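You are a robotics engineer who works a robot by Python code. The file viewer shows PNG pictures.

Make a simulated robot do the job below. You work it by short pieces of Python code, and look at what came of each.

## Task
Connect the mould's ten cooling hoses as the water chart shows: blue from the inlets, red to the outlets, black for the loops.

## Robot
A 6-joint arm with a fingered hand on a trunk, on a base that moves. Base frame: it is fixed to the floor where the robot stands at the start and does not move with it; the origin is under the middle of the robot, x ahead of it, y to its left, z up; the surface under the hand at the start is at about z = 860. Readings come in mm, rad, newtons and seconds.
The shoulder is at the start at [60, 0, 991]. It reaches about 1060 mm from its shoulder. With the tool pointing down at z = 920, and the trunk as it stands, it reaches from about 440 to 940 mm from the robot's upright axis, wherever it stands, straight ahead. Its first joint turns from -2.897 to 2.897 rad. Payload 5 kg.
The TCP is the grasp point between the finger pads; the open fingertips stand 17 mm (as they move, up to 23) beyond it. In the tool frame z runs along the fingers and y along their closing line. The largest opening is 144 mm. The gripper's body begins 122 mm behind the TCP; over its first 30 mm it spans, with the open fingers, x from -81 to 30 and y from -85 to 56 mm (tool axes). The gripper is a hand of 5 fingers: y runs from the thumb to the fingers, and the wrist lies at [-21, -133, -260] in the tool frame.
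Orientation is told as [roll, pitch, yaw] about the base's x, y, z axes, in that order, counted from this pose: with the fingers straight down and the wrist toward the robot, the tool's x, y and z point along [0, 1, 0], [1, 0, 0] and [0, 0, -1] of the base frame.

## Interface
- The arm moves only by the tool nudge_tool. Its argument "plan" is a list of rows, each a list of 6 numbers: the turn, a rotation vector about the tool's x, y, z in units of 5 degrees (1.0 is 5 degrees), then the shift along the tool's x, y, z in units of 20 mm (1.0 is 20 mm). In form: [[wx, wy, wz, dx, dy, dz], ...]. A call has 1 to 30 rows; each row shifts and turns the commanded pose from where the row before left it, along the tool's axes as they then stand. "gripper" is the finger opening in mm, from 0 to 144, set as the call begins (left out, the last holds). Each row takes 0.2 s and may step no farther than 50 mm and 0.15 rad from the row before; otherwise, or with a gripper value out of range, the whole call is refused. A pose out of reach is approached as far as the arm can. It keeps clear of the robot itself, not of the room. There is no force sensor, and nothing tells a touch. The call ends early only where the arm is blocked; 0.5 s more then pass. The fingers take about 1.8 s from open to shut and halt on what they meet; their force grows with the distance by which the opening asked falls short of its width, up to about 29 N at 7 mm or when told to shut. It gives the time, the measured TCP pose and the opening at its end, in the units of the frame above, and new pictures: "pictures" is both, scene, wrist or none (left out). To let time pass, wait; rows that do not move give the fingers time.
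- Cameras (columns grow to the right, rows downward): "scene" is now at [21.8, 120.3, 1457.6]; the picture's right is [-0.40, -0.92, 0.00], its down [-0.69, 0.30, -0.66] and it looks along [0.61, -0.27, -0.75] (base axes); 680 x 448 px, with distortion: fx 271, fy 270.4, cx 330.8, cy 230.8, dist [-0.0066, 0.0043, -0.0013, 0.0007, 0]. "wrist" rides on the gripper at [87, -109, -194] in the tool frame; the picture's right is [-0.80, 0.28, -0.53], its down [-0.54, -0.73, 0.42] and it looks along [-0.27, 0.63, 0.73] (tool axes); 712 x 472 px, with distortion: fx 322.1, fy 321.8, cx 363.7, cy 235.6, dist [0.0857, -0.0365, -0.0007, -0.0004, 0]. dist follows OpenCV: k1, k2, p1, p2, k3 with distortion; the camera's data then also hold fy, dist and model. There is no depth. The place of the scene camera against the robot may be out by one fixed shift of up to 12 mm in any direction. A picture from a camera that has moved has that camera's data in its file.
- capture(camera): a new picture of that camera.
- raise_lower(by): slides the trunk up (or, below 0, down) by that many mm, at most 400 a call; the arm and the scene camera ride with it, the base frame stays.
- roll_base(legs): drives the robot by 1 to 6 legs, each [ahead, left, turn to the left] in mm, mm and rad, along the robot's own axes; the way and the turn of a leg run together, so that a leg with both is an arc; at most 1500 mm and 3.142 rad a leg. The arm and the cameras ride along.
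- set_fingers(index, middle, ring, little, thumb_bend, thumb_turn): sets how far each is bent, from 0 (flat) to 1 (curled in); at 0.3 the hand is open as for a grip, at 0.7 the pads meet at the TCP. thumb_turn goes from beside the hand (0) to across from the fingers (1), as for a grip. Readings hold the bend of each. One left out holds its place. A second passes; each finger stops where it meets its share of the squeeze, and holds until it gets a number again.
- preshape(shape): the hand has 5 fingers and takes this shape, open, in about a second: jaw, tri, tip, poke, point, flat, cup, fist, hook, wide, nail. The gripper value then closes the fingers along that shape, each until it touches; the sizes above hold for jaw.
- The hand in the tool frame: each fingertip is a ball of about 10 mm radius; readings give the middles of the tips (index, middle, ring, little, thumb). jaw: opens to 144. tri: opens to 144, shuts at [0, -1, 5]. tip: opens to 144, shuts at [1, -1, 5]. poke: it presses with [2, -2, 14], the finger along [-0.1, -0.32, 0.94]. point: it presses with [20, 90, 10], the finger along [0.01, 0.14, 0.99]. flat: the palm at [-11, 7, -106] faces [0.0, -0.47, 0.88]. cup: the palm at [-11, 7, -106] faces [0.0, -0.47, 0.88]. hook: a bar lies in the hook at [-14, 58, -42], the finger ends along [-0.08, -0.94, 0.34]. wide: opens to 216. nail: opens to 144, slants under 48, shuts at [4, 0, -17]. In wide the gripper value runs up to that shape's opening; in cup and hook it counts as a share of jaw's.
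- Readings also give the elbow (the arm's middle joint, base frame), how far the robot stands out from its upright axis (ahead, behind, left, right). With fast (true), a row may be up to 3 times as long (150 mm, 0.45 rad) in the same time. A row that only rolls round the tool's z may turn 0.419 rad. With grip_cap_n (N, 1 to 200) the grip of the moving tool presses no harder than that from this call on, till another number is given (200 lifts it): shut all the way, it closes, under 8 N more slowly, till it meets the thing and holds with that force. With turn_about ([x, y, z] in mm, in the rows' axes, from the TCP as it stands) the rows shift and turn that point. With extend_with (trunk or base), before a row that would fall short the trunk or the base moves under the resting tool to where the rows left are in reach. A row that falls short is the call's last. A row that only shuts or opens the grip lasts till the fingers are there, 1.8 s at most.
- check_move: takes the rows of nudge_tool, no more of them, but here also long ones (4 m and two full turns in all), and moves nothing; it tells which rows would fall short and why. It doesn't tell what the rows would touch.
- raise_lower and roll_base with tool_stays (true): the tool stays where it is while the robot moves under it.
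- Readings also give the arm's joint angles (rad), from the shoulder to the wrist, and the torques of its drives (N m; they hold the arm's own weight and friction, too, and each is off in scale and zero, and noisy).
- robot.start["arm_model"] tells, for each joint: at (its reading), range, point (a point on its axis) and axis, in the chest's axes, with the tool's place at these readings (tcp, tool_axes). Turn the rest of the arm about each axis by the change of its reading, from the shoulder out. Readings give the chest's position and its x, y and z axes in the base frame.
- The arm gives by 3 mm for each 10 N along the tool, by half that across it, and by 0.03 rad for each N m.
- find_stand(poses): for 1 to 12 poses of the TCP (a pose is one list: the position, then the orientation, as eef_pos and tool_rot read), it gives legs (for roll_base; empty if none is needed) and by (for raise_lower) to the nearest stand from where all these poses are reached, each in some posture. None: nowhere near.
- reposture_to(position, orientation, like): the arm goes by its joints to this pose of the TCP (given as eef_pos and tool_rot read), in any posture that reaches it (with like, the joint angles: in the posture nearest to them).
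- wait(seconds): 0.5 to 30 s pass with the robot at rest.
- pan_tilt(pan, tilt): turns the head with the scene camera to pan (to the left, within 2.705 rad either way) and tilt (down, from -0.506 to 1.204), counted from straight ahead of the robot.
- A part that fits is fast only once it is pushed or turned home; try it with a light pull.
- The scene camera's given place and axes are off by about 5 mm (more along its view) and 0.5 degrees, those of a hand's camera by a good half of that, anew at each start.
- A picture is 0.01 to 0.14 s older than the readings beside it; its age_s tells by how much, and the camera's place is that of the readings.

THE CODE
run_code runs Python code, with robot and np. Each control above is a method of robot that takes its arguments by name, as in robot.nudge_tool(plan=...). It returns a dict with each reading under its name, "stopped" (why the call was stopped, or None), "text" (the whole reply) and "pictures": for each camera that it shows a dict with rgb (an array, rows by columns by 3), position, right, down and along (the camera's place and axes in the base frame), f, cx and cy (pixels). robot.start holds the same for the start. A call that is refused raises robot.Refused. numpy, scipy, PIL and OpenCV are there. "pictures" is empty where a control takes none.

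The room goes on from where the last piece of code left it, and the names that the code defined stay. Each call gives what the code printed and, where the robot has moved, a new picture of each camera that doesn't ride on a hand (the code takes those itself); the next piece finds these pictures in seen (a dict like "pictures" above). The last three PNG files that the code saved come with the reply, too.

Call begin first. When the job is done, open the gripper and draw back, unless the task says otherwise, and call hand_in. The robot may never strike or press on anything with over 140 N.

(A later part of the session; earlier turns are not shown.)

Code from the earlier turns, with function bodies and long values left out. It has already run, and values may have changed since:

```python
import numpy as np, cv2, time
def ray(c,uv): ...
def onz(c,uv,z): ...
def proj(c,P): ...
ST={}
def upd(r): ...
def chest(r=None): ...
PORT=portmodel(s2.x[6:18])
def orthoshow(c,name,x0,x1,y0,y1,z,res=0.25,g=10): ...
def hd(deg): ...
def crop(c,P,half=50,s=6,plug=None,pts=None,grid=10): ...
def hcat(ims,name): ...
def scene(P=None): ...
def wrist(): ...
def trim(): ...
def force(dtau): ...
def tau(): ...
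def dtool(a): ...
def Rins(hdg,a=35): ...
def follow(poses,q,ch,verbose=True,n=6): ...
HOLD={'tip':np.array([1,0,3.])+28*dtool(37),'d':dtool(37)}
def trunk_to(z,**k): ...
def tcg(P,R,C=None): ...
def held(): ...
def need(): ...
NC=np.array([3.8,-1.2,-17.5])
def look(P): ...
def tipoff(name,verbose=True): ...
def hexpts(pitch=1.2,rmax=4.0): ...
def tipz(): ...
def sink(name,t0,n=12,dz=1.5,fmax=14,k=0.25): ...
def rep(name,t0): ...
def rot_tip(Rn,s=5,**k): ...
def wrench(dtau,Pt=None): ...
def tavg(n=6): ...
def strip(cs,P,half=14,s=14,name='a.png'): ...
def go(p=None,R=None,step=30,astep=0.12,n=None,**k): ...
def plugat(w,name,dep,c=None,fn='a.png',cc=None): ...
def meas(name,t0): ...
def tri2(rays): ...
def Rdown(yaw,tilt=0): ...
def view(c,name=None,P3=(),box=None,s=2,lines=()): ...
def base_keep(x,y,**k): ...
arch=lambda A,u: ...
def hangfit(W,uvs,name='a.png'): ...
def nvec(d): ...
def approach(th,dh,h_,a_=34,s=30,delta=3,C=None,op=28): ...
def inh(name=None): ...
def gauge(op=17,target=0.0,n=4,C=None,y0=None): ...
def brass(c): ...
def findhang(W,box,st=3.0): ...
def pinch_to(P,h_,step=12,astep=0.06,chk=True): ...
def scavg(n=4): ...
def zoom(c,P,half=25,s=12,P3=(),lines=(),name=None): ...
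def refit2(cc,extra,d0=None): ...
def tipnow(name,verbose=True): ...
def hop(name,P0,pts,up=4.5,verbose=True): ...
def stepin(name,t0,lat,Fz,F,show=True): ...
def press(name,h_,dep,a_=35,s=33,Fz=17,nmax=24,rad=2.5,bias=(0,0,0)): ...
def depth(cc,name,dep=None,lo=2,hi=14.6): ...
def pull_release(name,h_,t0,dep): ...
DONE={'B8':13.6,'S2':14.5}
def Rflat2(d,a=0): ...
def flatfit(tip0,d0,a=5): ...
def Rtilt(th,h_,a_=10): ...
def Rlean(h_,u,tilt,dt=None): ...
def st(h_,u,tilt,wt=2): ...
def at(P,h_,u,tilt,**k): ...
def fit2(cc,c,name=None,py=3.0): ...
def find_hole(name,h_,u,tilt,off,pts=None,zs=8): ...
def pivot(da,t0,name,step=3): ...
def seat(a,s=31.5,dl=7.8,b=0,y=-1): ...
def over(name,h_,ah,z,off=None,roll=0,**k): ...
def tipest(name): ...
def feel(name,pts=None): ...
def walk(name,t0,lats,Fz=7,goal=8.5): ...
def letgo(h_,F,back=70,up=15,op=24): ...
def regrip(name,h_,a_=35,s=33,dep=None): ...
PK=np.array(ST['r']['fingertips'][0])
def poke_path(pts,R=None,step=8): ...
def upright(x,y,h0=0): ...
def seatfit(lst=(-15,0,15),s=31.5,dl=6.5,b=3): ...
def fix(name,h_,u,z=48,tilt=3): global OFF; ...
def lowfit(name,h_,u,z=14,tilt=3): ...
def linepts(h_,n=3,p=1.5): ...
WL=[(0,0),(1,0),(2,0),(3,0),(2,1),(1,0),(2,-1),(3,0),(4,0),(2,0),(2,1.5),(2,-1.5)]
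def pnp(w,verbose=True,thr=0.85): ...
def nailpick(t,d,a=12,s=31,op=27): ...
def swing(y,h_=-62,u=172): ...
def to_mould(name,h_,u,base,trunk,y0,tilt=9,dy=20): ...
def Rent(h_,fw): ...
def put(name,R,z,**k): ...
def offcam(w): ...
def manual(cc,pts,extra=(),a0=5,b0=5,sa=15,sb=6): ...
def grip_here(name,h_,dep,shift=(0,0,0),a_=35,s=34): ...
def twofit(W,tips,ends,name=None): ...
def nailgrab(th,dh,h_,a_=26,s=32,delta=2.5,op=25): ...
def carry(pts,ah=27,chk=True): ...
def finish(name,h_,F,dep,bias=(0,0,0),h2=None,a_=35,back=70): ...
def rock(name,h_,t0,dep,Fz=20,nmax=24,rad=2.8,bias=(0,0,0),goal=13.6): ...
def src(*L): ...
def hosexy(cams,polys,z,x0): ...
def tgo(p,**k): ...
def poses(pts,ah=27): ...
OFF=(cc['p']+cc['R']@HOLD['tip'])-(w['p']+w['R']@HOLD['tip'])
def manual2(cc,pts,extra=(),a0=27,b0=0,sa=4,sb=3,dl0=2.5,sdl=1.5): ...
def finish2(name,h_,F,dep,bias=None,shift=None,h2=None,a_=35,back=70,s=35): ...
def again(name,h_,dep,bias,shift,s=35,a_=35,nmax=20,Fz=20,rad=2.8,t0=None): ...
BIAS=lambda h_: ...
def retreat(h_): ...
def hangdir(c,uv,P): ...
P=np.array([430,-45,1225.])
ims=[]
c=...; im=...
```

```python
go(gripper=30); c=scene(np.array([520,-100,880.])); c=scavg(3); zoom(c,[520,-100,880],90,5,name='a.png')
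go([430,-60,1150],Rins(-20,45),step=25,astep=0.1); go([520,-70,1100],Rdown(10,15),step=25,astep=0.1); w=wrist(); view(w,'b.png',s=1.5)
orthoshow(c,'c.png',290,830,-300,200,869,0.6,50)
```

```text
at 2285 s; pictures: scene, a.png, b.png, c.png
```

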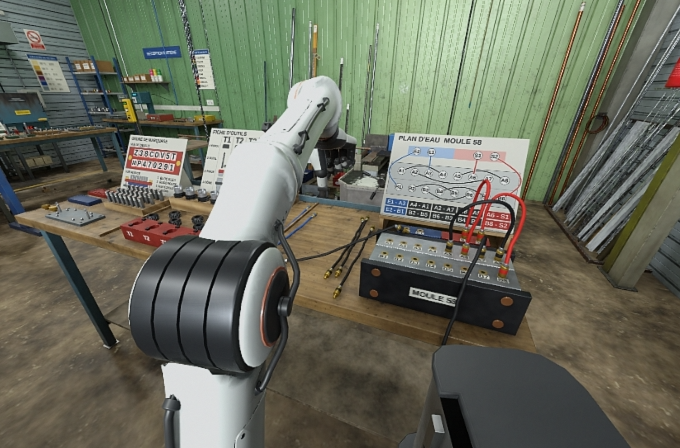

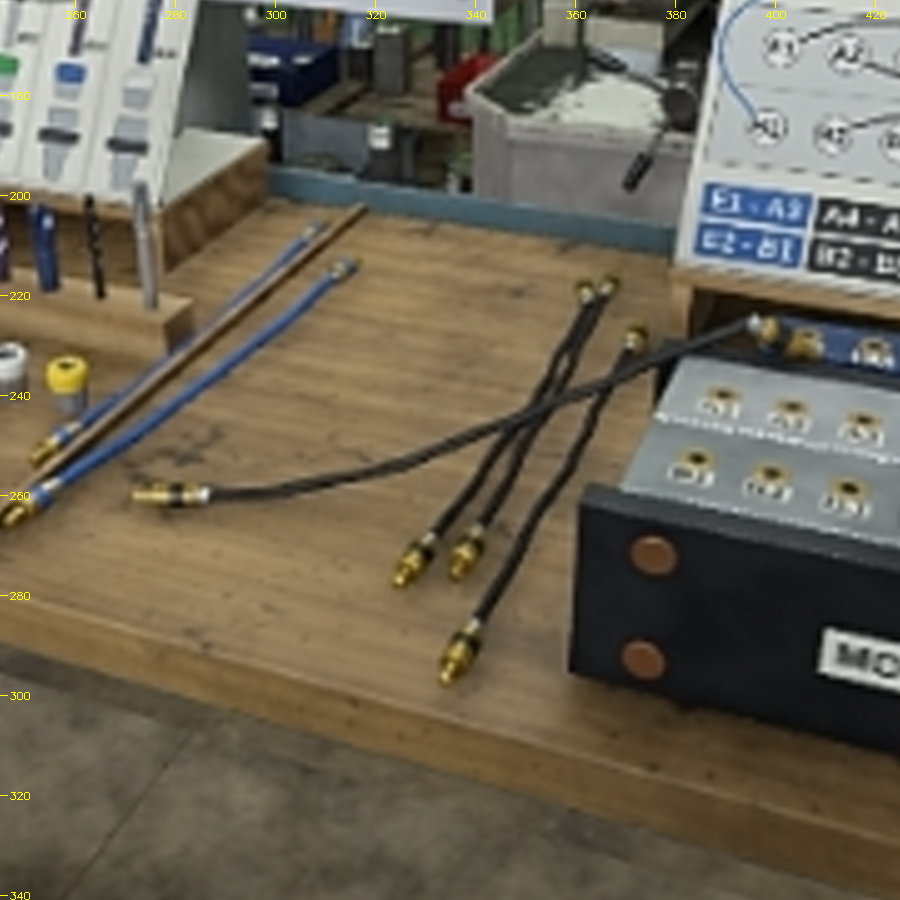

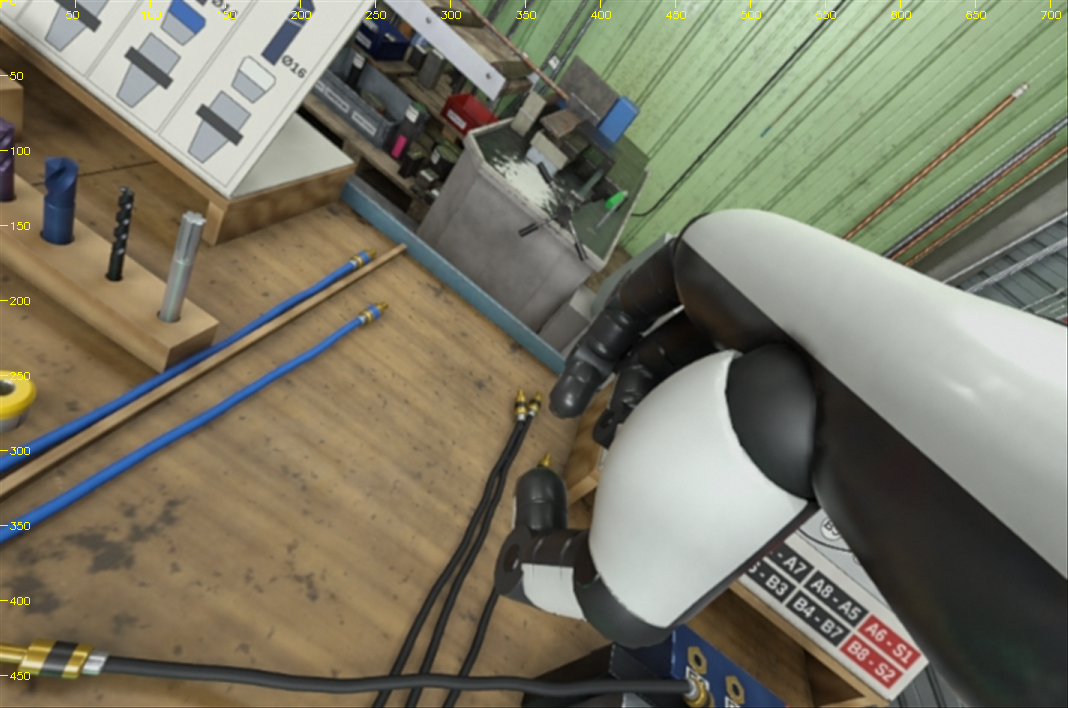

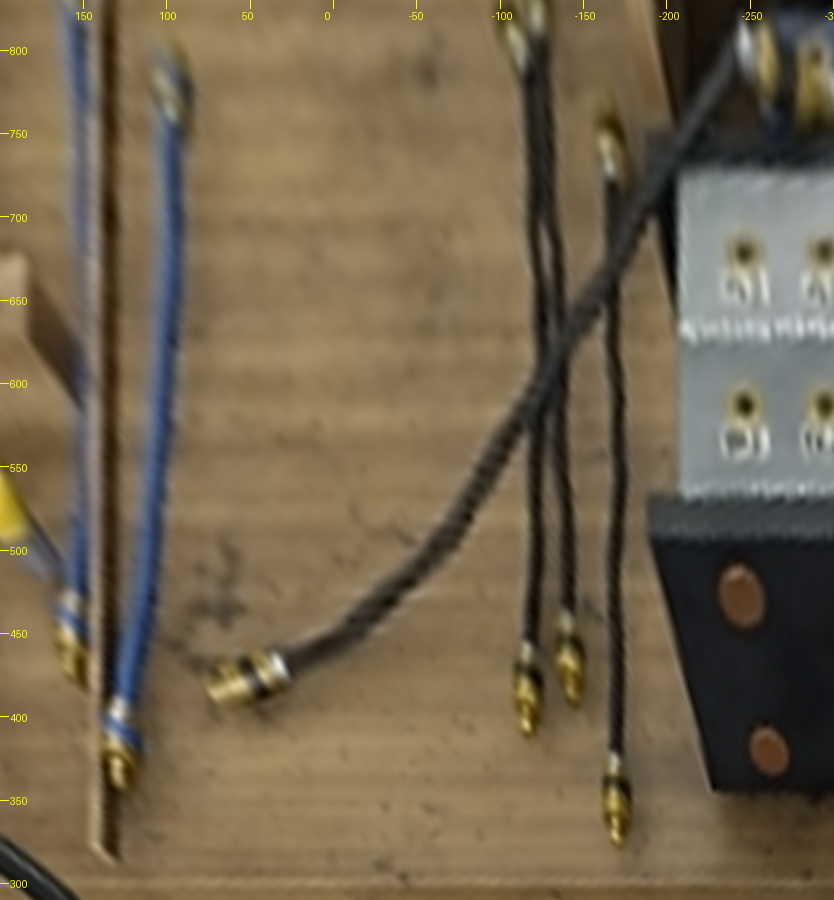

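```python
t,d=flatfit([412,75],[-0.33,0.94,0],8); print(t,d,ST['r']['joint angles'])
def lposes(L,dt=dtool(10)):
    out=[]
    for P,th,hh,uu in L:
        R=Rlean(hh,uu,th,dt); out.append((tcg(P,R,NC),R))
    return out
LP=[([423,46,950],88,-70,-70),([440,30,1060],72,-58,-70),([450,15,1180],58,-32,-78),([450,15,1260],42,-28,-112),([450,15,1250],27,-48,-155),([450,15,1220],12,-62,-186)]
q=np.array(ST['r']['joint angles']); follow(lposes(LP),q,chest());
```

```text
fit tip [414.209  74.344 868.991] d [-0.382  0.924  0.   ] rms 0.55 sd [0.142 0.076 0.071 0.009 0.002]
[414.209  74.344 868.991] [-0.382  0.924  0.   ] [1.489, 0.072, 0.0, 1.667, -0.08, 0.878, -0.23]
[425.  45. 932.] [ 1.49  0.16  1.52 -0.11  0.95 -0.26] sv 0.46 lim 0.92 err 0.000 elbow [ -67. -199. 1193.] wr [ 319.  -54. 1187.]
[ 447.   26. 1044.] [ 1.41  0.08  1.4  -0.44  0.95 -0.2 ] sv 0.47 lim 1.07 err 0.000 elbow [ -94. -203. 1200.] wr [ 273.  -32. 1273.]
[ 465.   11. 1171.] [ 1.4  -0.14  1.64 -0.75  0.35  0.14] sv 0.17 lim 0.92 err 0.000 elbow [-166. -237. 1207.] wr [ 199.  -59. 1273.]
[ 466.    7. 1260.] [ 1.25 -0.14  1.73 -2.26  0.62  1.06] sv 0.17 lim 0.60 err 0.000 elbow [-166. -238. 1207.] wr [ 174.   -8. 1238.]
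[ 462.    2. 1254.] [ 1.09  0.07  1.54 -2.22  1.17  0.28] sv 0.34 lim 0.65 err 0.000 elbow [-110. -188. 1201.] wr [ 187.   97. 1221.]
[ 459.   -0. 1223.] [ 1.04  0.27  1.26 -2.05  1.47 -0.27] sv 0.49 lim 0.69 err 0.000 elbow [ -66. -136. 1181.] wr [ 215.  161. 1235.]
at 2288 s; pictures: scene, a.png
```

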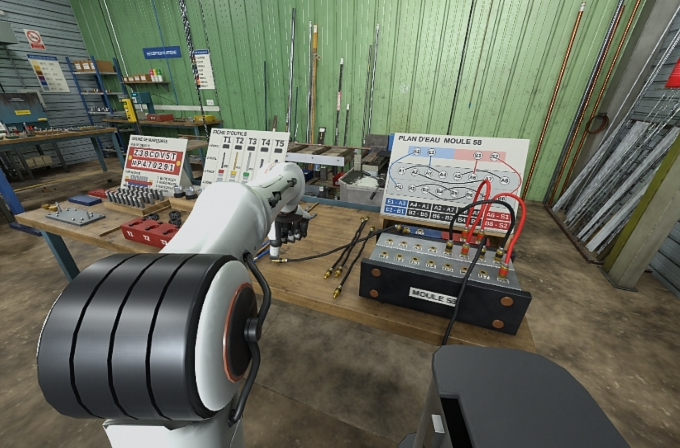

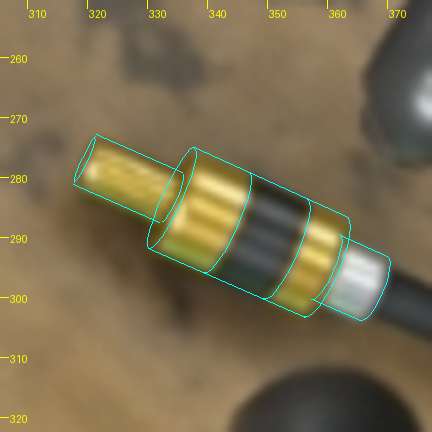

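```python
LP=[([423,46,950],88,-68,-68),([440,30,1060],74,-55,-70),([450,20,1180],60,-46,-88),([450,20,1265],45,-45,-122),([450,20,1255],28,-54,-160),([450,20,1220],12,-62,-186)]
follow(lposes(LP),q,chest())
im=nailpick(t,d); 
```

```text
[425.  45. 932.] [ 1.5   0.17  1.51 -0.07  0.96 -0.32] sv 0.46 lim 0.92 err 0.000 elbow [ -65. -199. 1193.] wr [ 322.  -58. 1187.]
[ 447.   27. 1044.] [ 1.43  0.05  1.47 -0.35  0.85 -0.2 ] sv 0.42 lim 1.06 err 0.000 elbow [-106. -210. 1202.] wr [ 267.  -45. 1263.]
[ 463.   14. 1170.] [ 1.28 -0.07  1.53 -1.17  0.7   0.44] sv 0.34 lim 1.03 err 0.000 elbow [-143. -224. 1206.] wr [ 196.   -4. 1288.]
[ 464.    8. 1263.] [ 1.11  0.01  1.52 -2.07  1.05  0.65] sv 0.36 lim 0.79 err 0.000 elbow [-125. -203. 1204.] wr [ 177.   71. 1259.]
[ 461.    6. 1258.] [ 1.05  0.16  1.43 -2.24  1.33  0.18] sv 0.49 lim 0.62 err 0.000 elbow [ -91. -165. 1194.] wr [ 197.  129. 1224.]
[ 459.    5. 1223.] [ 1.03  0.28  1.25 -2.05  1.48 -0.28] sv 0.49 lim 0.66 err 0.000 elbow [ -64. -133. 1179.] wr [ 215.  166. 1235.]
trim [0.866 0.715 1.558] [ 0.004  0.001 -0.003]
stop z 852.5923525620509 F [-2.004 -1.558  4.434] lag [-0.185  0.233  2.083] tips [449.472  54.941 870.689 405.013  36.833 872.833]
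sep 32.5
a 8.7 b -6.2 s 30.6 delta 3.6 sep 27.9 tips [  7.3  12.  -15.6   2.9 -15.9 -18.9]
at 2298 s; pictures: scene, b.png
```

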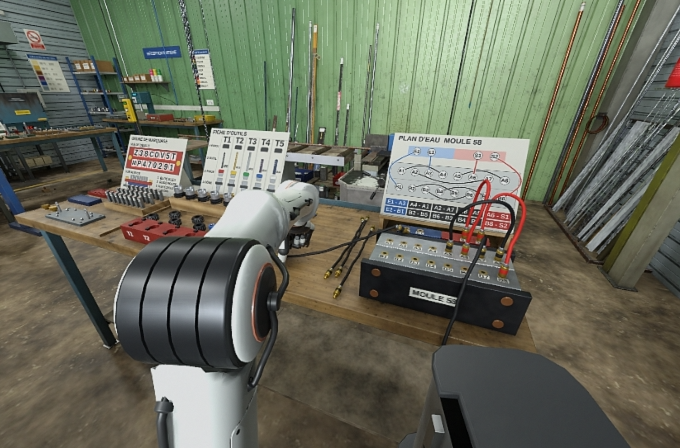

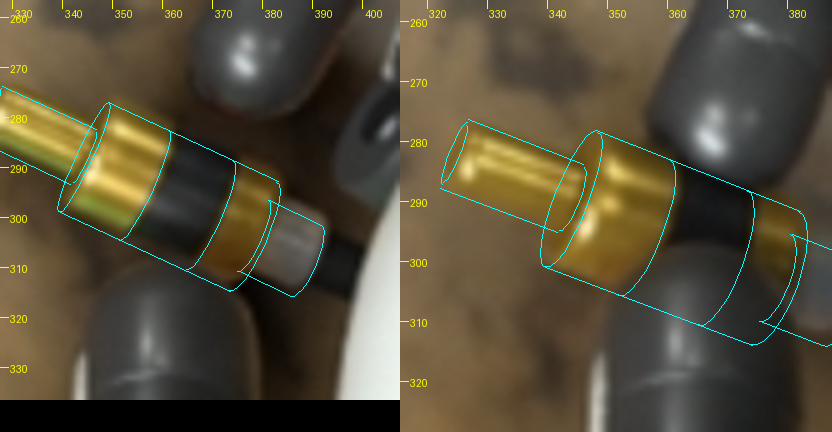

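```python
def lift(LP,fit=True,step=12):
    ims=[]; ims2=[]
    for (p,R),(P,th,hh,uu) in zip(lposes(LP),LP):
        go(p,R,step=step,astep=0.06); need(); T=np.array(ST['r']['fingertips']); print(th,'sep %.1f'%held(),T[[0,4]].ravel())
        if th<80:
            c=scene(); ims.append(zoom(c,np.array(P)+[0,-50,-150],110,1.6,[np.array(P)+165*hd(uu)+[0,0,-260]]))
    w,im=seatfit(np.arange(-12,25,4),dl=5); hcat(ims,'a.png'); im.save('b.png')
c=scene(np.array([450,-30,1050.]))
lift(LP)
```

```text
88 sep 29.1 [  6.8  13.3 -15.6   3.9 -15.8 -18.2]
74 sep 29.4 [  6.8  13.3 -15.6   5.8 -16.1 -17.8]
60 sep 29.2 [  6.8  13.3 -15.6   7.  -15.9 -18.3]
45 sep 27.8 [  6.   11.2 -15.8   7.9 -16.6 -17.5]
28 sep 27.0 [  6.   11.2 -15.8   5.8 -15.8 -17.4]
12 sep 28.1 [  6.   11.2 -15.8   6.  -16.9 -17.9]
in hand: tip [33.993  0.586 -3.871] a 12.4 b 2.5 s 32.5 off [-1.482  0.375  6.647] lean [-14.6   2.3]
at 2314 s; pictures: scene, a.png, b.png
```

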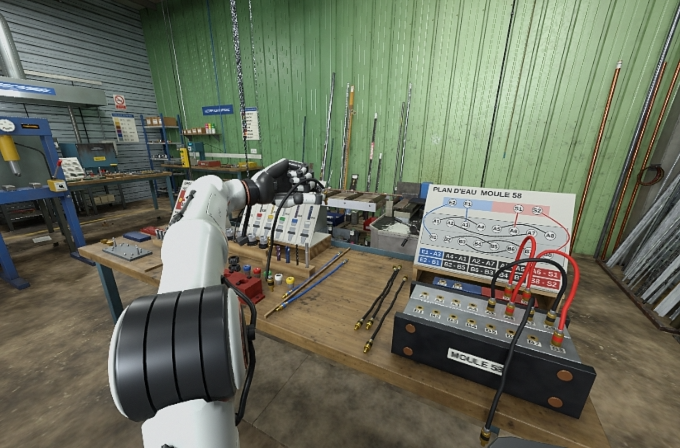

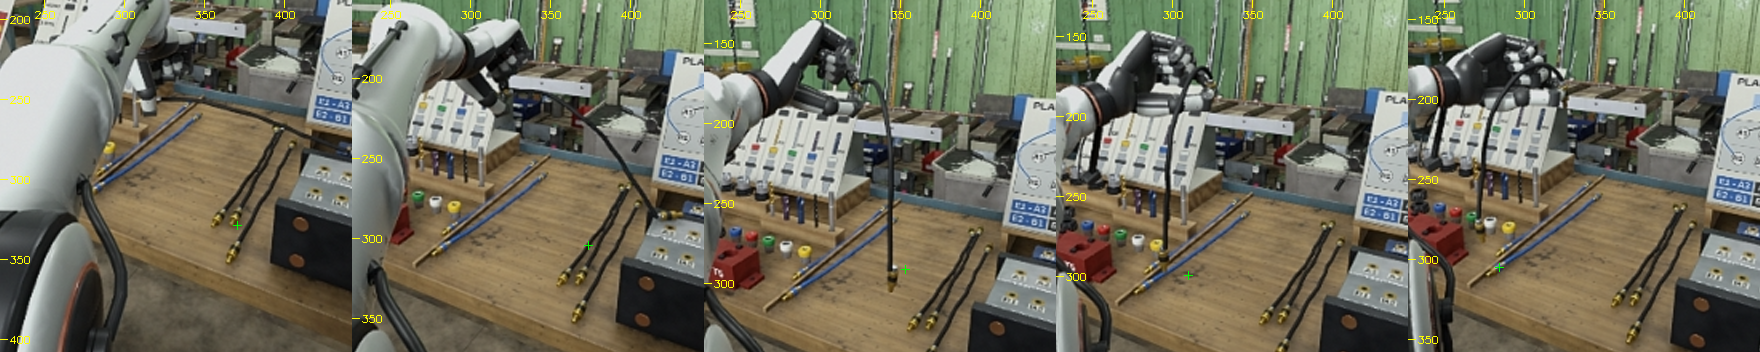

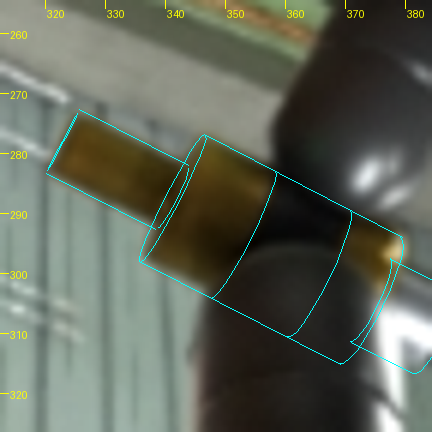

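```python
name='A4'; h_=-62; u=175
to_mould(name,h_,u,(-120,-680),740,30)
w,im=seatfit(np.arange(0,25,4),dl=6.5)
im,cc,c=fix(name,h_,u); print(held())
```

```text
in hand: tip [33.111 -1.536 -2.816] a 18.6 b -1.0 s 32.5 off [-1.459  0.215  4.357] lean [-8.7  7.8]
trim [-0.847 -1.294  1.198] [-0.002 -0.001  0.002]
pnp 8 A1 B1 A2 B2 A3 B3 B4 B5 shift [ 1.01  -0.648 -0.932] rot [ 1.337 -0.257  0.977] rms 0.25
in hand: tip [35.834 -4.537 -7.311] a 10.8 b -1.0 s 33.4 off [-0.798 -2.774  3.942] lean [ 0.7 -6.6]
tip-port [-3.884  2.43  44.861] OFF [ 1.007 -0.612 -0.919]
27.4
at 2336 s; pictures: scene, a.png
```

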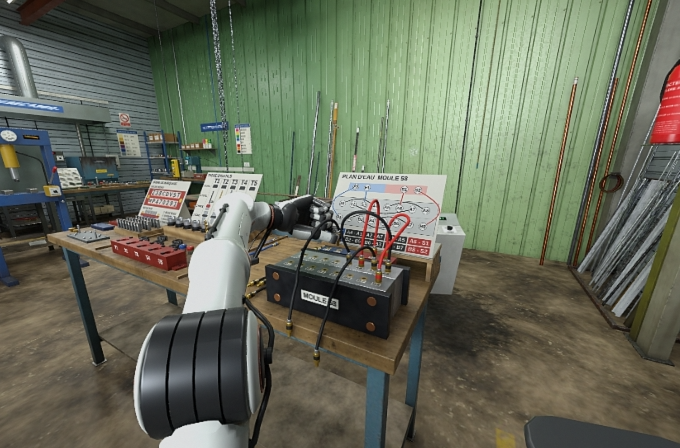

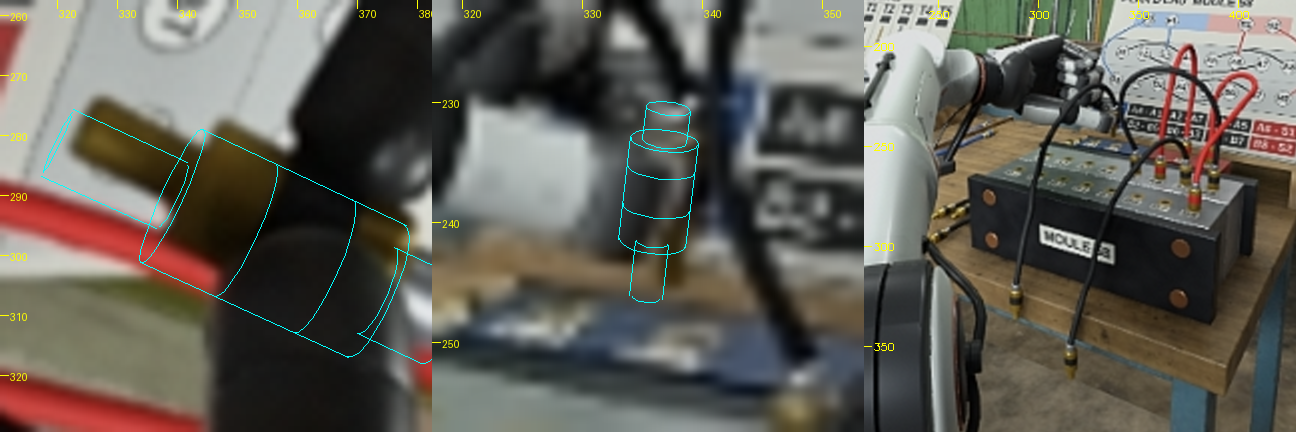

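```python
seat(15,32.5,6.8,1,-0.5)
def peek(name,R=None,z=None,n=4):
    global OFF
    if R is not None: put(name,R,z)
    w=wrist(); cc=pnp(w)
    if cc is None: cc=offcam(w)
    else: OFF=(cc['p']+cc['R']@HOLD['tip'])-(w['p']+w['R']@HOLD['tip'])
    c=scavg(n); t=cc['p']+cc['R']@HOLD['tip']; d=cc['R']@HOLD['d']; print('tip-port',(t-PORT[name]).round(1),'lean',np.degrees(-d[:2]).round(1),'px',proj(cc,t).round(1),proj(cc,t-14.2*d).round(1),'scene col',[proj(c,t-s*d)[0].round(1) for s in (4,47)],'port col',proj(c,PORT[name])[0].round(1))
    hcat([crop(cc,t-20*d,36,8,(t,d)),zoom(c,t-15*d,16,18,[PORT[name],t,t-14*d,t-49*d])],'a.png'); return cc,c
cc,c=peek(name,Rlean(h_,u,2),16)
```

```text
pnp: too few []
tip-port [ 0.3  0.2 15.1] lean [-2.1  0.4] px [322.5 279.8] [341.3 288.4] scene col [np.float64(336.6), np.float64(336.3)] port col 336.6
at 2338 s; pictures: scene, a.png
```

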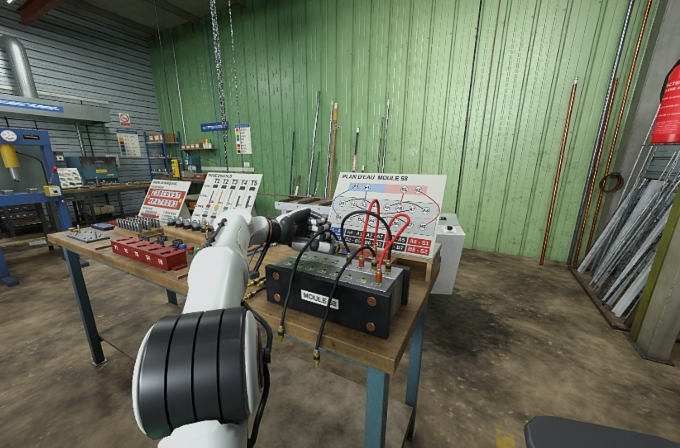

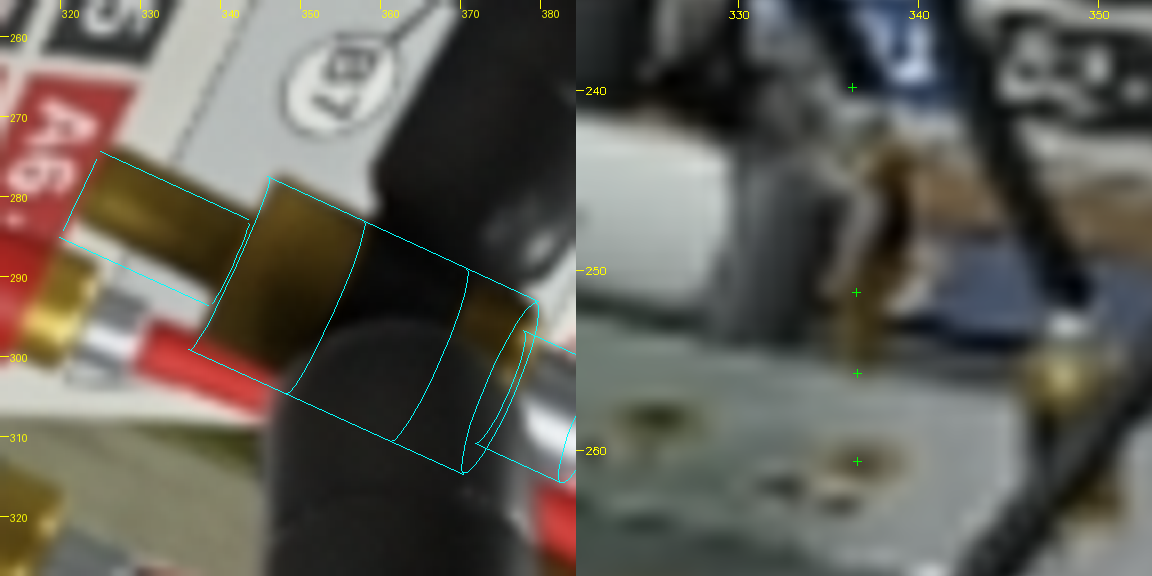

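```python
t,d=manual(cc,[(0,(323.2,278.7)),(14.2,(342.0,287.2))],[(c,4,336.7),(c,40,337.0)],a0=13,b0=1,sa=5,sb=3); print(t-PORT[name],np.degrees(-d[:2]))
put(name,Rlean(h_,u,1),8)
t0=feel(name,linepts(h_))
```

```text
a,b,s,delta,y [13.1  1.1 32.1  7.8  0.6]
[ 1.27   0.726 15.23 ] [-1.23  -1.322]
touch [-0.6  0.1  2.5] [ 0.2  0.1 -4.2]
at 2347 s; pictures: scene
```

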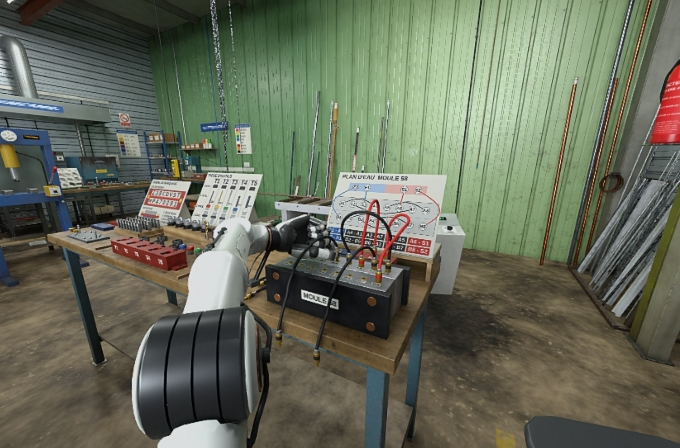

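```python
F,cc=walk(name,t0,WL,goal=7.8)
cc,c=peek(name)
```

```text
[0 0] F [-0.5  0.1  3.8] tip [-0.3  0.7 -4.7] sep 27.4
[1 0] F [ 0.5 -0.   5.2] tip [-0.5  1.  -5.3] sep 27.4
[2 0] F [-2.6  0.1  5.2] tip [ 0.9  0.5 -5.9] sep 27.4
[3 0] F [-4.9  0.3  4.1] tip [ 0.3  0.8 -7.4] sep 27.4
[2 1] F [-2.8 -0.6  4.5] tip [ 0.6  0.9 -8.5] sep 27.9
pnp: too few []
tip-port [ 0.6  0.9 -8.5] lean [-0.8 -0. ] px [323.3 278.6] [341.9 287.4] scene col [np.float64(336.5), np.float64(336.4)] port col 336.7
at 2350 s; pictures: scene, a.png
```

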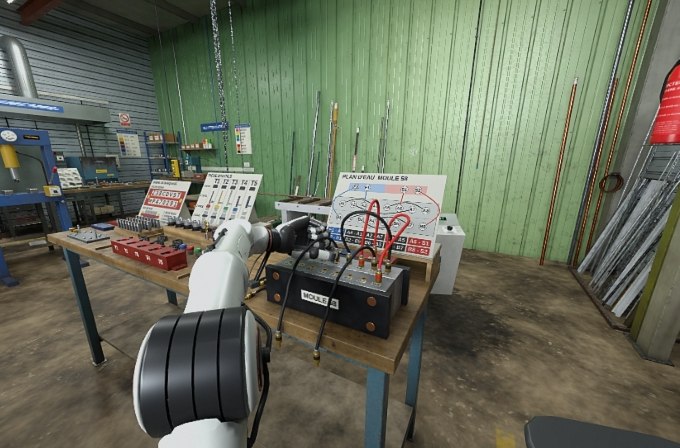

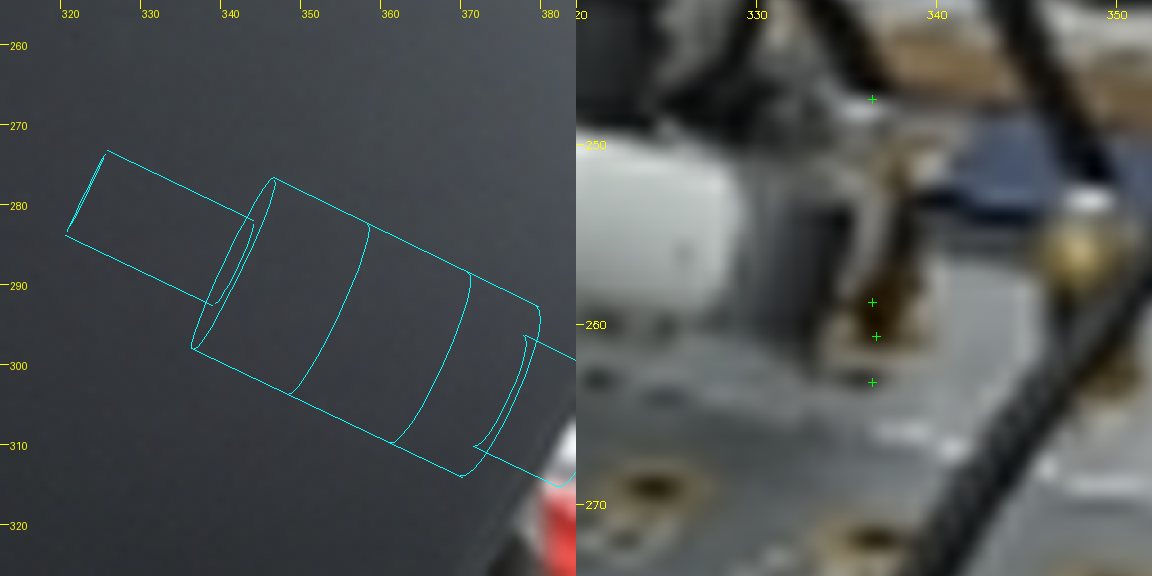

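```python
t0,dep=finish2(name,h_,F,7.5,bias=4.6*hd(h_-90)+1.0*hd(h_),shift=0.6*hd(h_))
```

```text
stands: depth 9.5 lean [-1.9 -0.2]
trim [-0.457  0.258 -0.988] [ 0.003  0.004 -0.001]
slipping
A4 [3 3 5] 8.0/10.0 d-2.0 | [ 4  2 10] 8.0/10.3 d-1.8 | [ 6 -2 14] 8.2/10.8 d-1.2 | [-1  0 16] 8.6/11.9 d-1.8 | [ 0 -1 17] 8.6/13.2 d-2.0 | [ 5  1 19] 8.7/14.6 d-3.4 | [ 5 -1 15] 8.7/17.4 d-7.0
at 2373 s; pictures: scene, a.png
```

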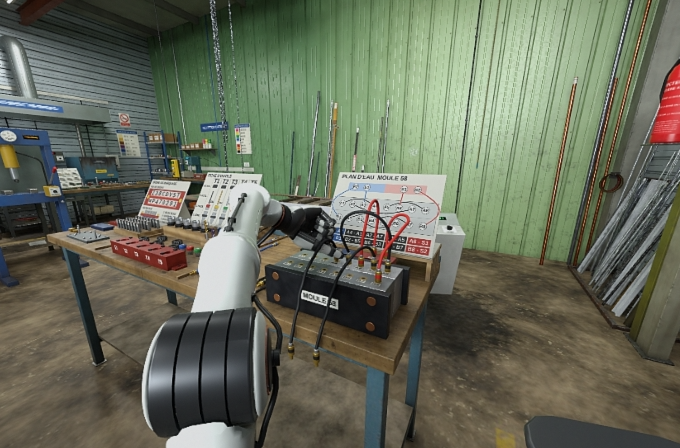

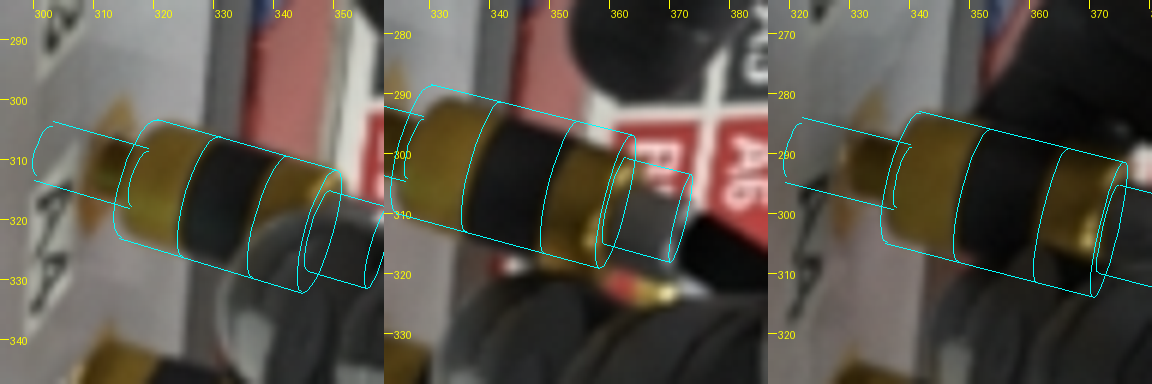

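```python
t0,dep=again(name,h_,dep,bias=2.5*hd(h_-90),shift=-1.2*hd(h_),nmax=24)
```

```text
trim [ 1.064 -0.801 -0.446] [-0.003 -0.001  0.002]
A4 [3 1 4] 8.5/8.8 d0.9 | [4 2 9] 8.7/9.3 d1.2 | [ 5 -2 15] 8.7/9.8 d1.6 | [ 5  3 19] 8.8/10.0 d1.5 | [ 1  0 19] 8.7/10.3 d1.4 | [ 7  3 20] 8.7/10.5 d1.2 | [ 3  6 20] 8.6/10.5 d0.4 | [ 5  2 20] 8.9/10.7 d1.0 | [10  4 20] 8.8/10.7 d1.1 | [ 2  3 20] 8.9/10.8 d1.0 | [ 5 -2 20] 9.0/11.0 d1.7 | [ 4  3 20] 9.0/11.0 d1.4 | [-1  1 19] 9.1/11.7 d1.0 | [ 4  2 19] 9.3/11.8 d1.1 | [ 2  5 18] 10.0/12.6 d-0.3 | [ 4  1 19] 10.2/12.7 d0.0 | [10  4 20] 10.6/12.8 d0.5 | [ 3  2 20] 10.6/13.0 d0.5 | [ 9 -3 19] 10.6/13.4 d1.4 | [ 5  1 21] 10.7/13.4 d1.4 | [-1 -1 19] 10.5/13.8 d1.0 | [ 5  1 19] 10.7/13.9 d0.9 | [ 3  4 19] 10.8/13.9 d0.2 | [ 4  0 20] 11.1/14.1 d0.4
at 2394 s; pictures: scene, a.png
```

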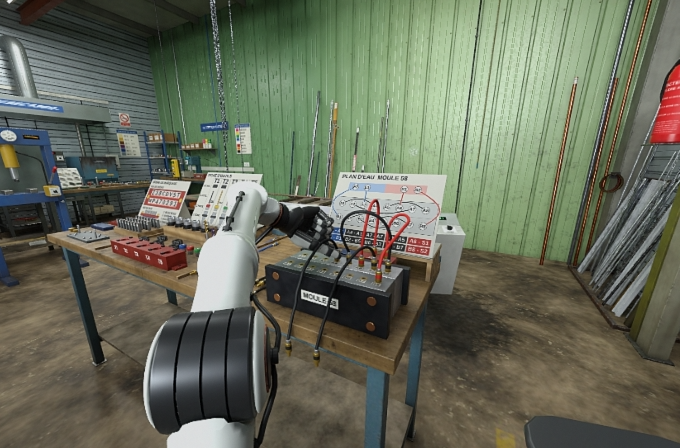

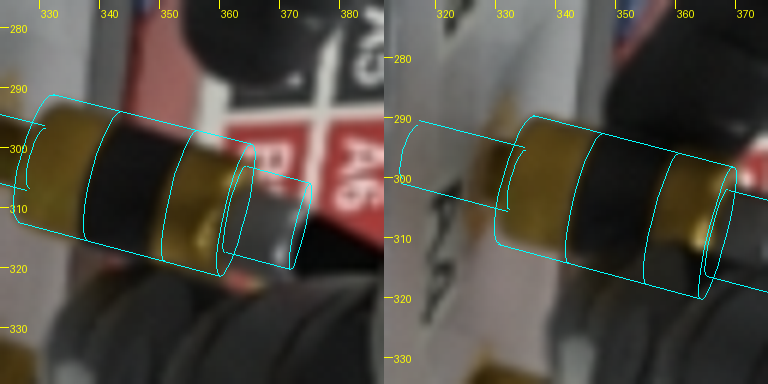

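```python
dep,ims=rock(name,h_,t0,dep,bias=1.2*hd(h_-90)+2.2*hd(h_),nmax=20,rad=2.5)
if dep>13.6: ims.append(pull_release(name,h_,t0,dep)); DONE[name]=dep
hcat(ims,'a.png')
```

```text
A4 [5 4 6] 11.2/12.9 d-0.1 | [ 4  2 12] 11.1/13.2 d-0.5 | [ 4  1 16] 11.2/13.7 d0.3 | [ 6  4 20] 11.2/13.9 d0.4 | [-1  2 19] 11.1/14.2 d0.1 | [ 4  4 15] 14.1/16.9 d-0.4 | [ 3  7 18] 14.4/17.4 d-0.9 | [ 8  4 20] 14.5/17.9 d-1.0
pull [ 5.8  2.6 -8.1] depth 14.6
A4 free: depth 14.4
at 2403 s; pictures: scene, a.png
```

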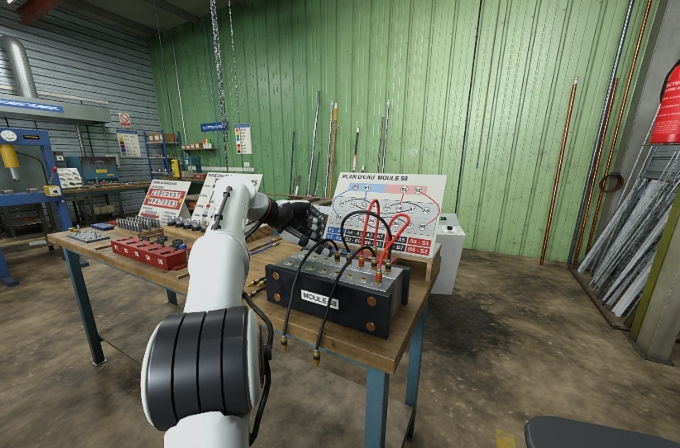

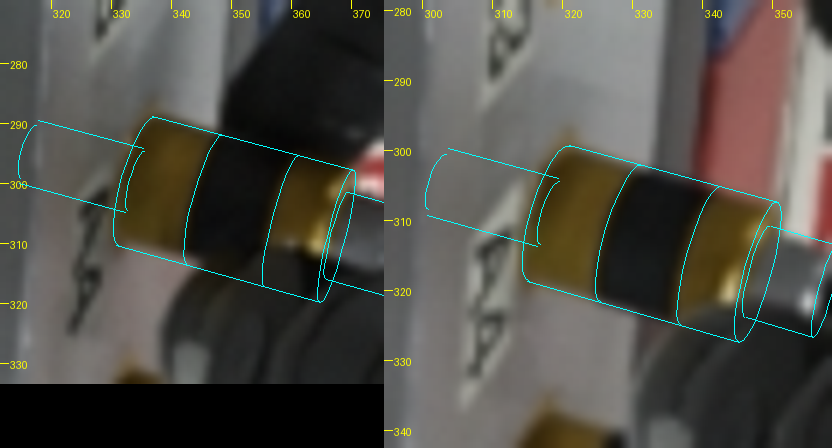

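```python
BIAS=lambda h_:4.5*hd(h_-90)+2.0*hd(h_)
retreat(h_); trunk_to(850); base_keep(-100,-150); print(ST['p'],ST['r']['robot x, y, heading'])
go([440,110,1150],Rins(-20,45),step=25,astep=0.1); upd(robot.preshape(shape='poke')); go([420,120,1060],Rdown(10,15),step=25,astep=0.1); w=wrist()
orthoshow(w,'a.png',290,660,20,260,869,0.35,20); view(w,'b.png',s=1.5)
```

```text
[ 451.9  224.5 1201.8] [-100.2, -146.8, 1.838]
at 2419 s; pictures: scene, a.png, b.png
```

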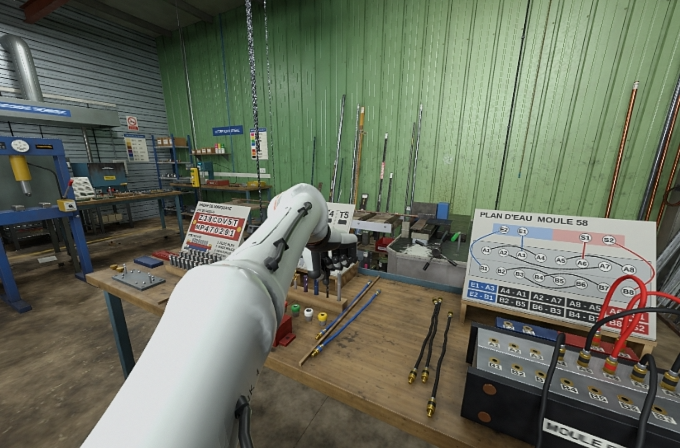

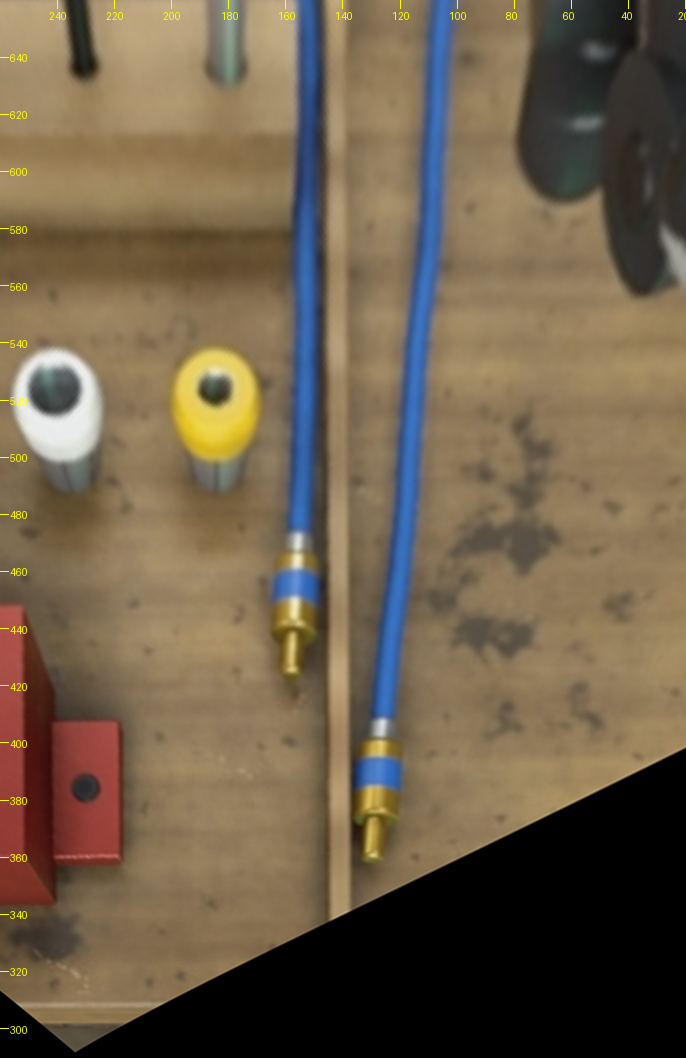

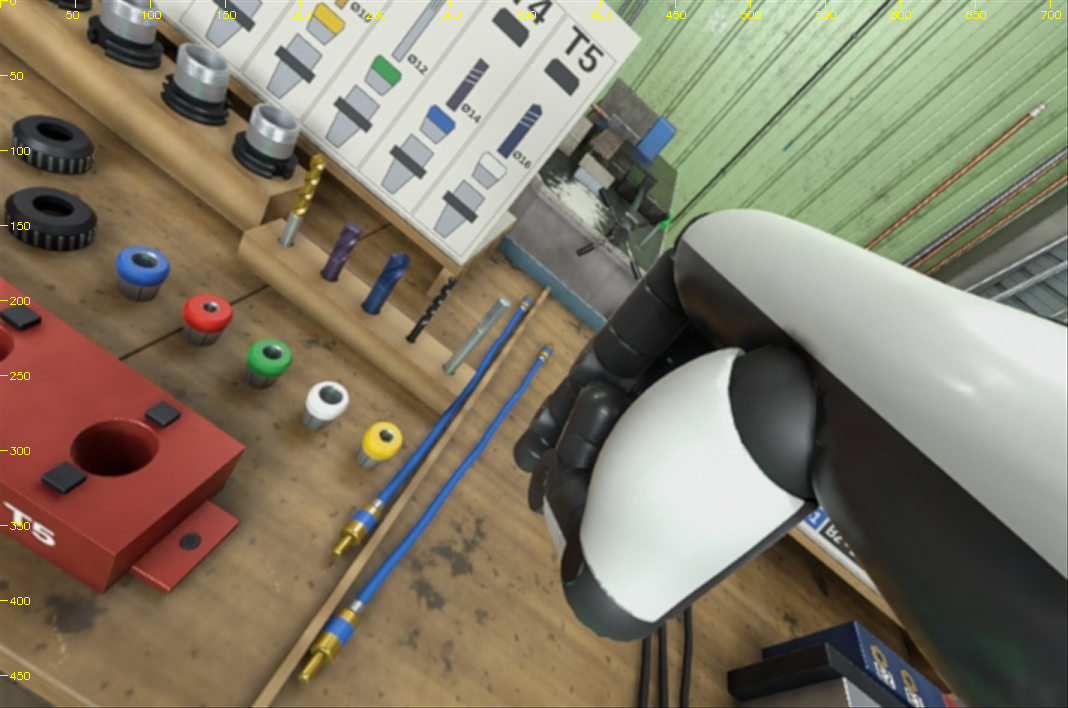

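```python
RP=Rdown(5,0)
go(np.array([542,125.5,930])-RP@PK,RP,step=20,astep=0.1); trim(); w=wrist(); print(w['p']+w['R']@w['tips'][0], w['tips'][0])
poke_path([(542,125.5,884)],step=8); t0=tau(); w=wrist(); i0=zoom(w,[542,125,870],60,4,[[542,125.5,872],[542,138,871]])
for z in (879,875,872):
    poke_path([(542,125.5,z)],step=4); F=force(tau()-t0); print(z,F.round(1))
    if F[2]>5: break
w=wrist(); i1=zoom(w,[542,125,870],60,4); hcat([i0,i1],'a.png')
```

```text
trim [ 0.382  1.221 -0.268] [-0.002  0.002 -0.003]
[542.43  124.548 927.983] [2.9 0.7 4.9]
879 [-0.6  0.3  0.2]
875 [-0.3 -0.  -0.4]
872 [-2.6 -0.8  2.8]
at 2426 s; pictures: scene, a.png
```

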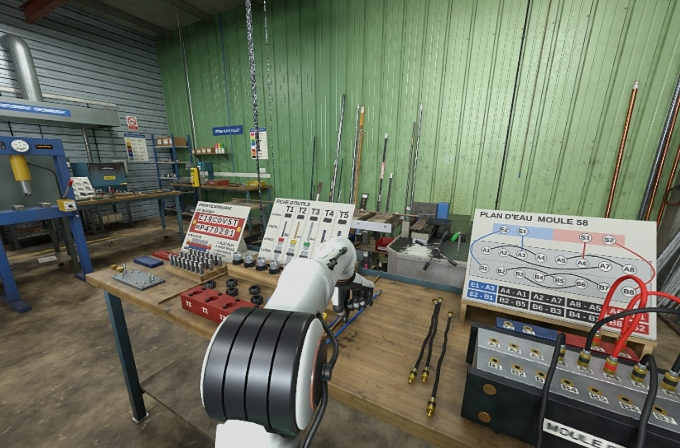

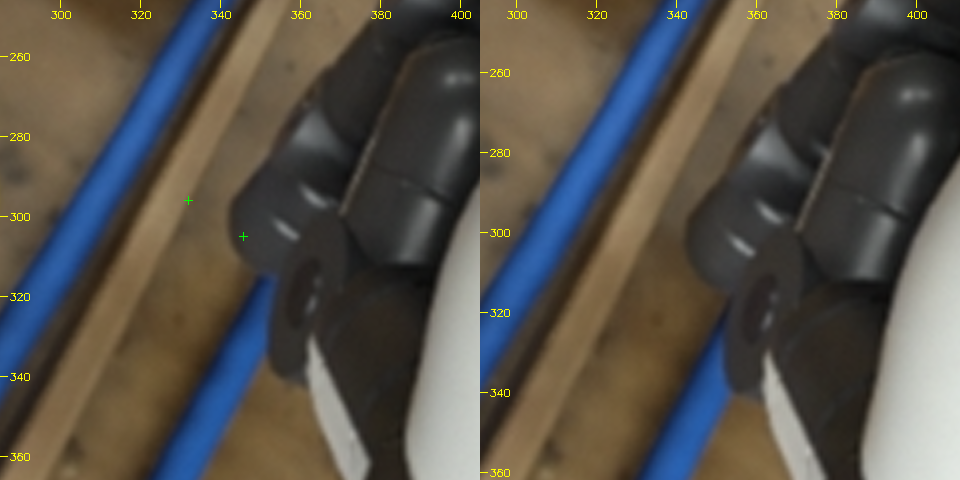

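```python
poke_path([(542,125.5,879),(542,130,879)],step=4); t0=tau()
for z in (875,872.5):
    poke_path([(542,130,z)],step=4); F=force(tau()-t0); print(z,F.round(1))
w=wrist(); i0=zoom(w,[542,130,870],60,4)
poke_path([(540,112,872.5)],step=5); print(force(tau()-t0).round(1)); w=wrist(); i1=zoom(w,[540,112,870],60,4)
poke_path([(470,104,872.5)],step=6); print(force(tau()-t0).round(1)); w=wrist(); i2=zoom(w,[470,104,870],60,4)
hcat([i0,i1,i2],'a.png'); view(w,'b.png',s=1.2)
```

```text
875 [-0.5  0.   0.1]
872.5 [-0.6 -0.5  0.2]
[-2.2 -0.2  2.3]
[-12.1  -4.5   9.5]
at 2433 s; pictures: scene, a.png, b.png
```

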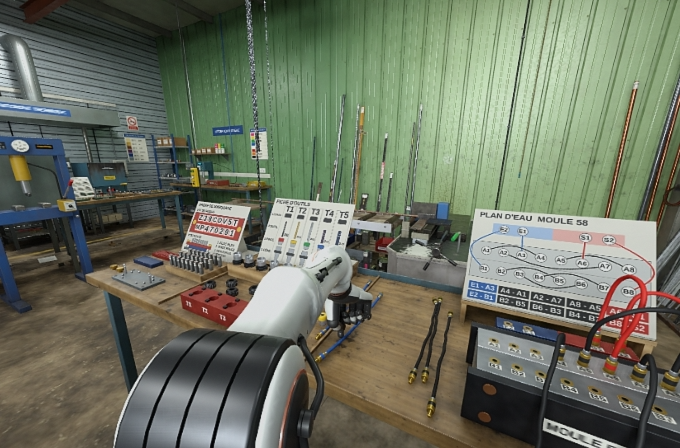

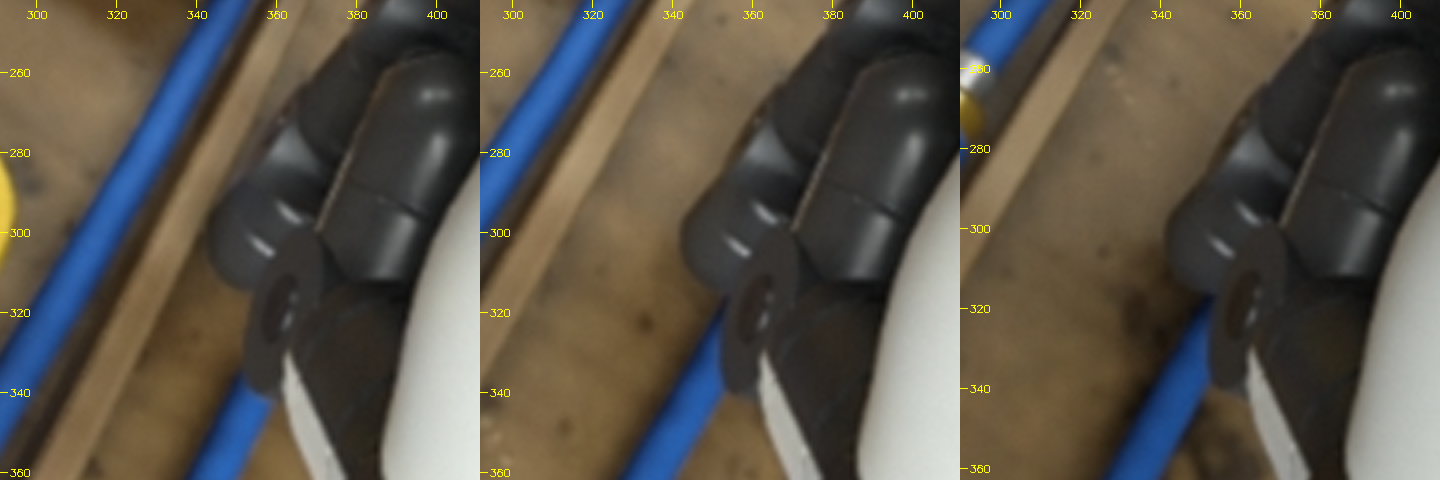

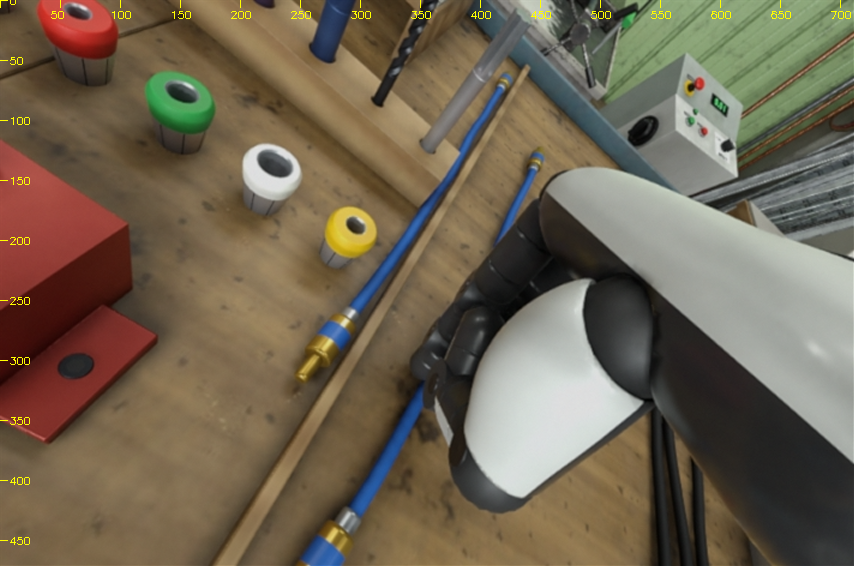

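```python
poke_path([(470,108,880),(470,108,930)],step=10)
go([370,90,1060],Rdown(10,15),step=25,astep=0.1); w=wrist(); orthoshow(w,'a.png',250,600,0,240,869,0.35,20)
```

```text
at 2437 s; pictures: scene, a.png
```

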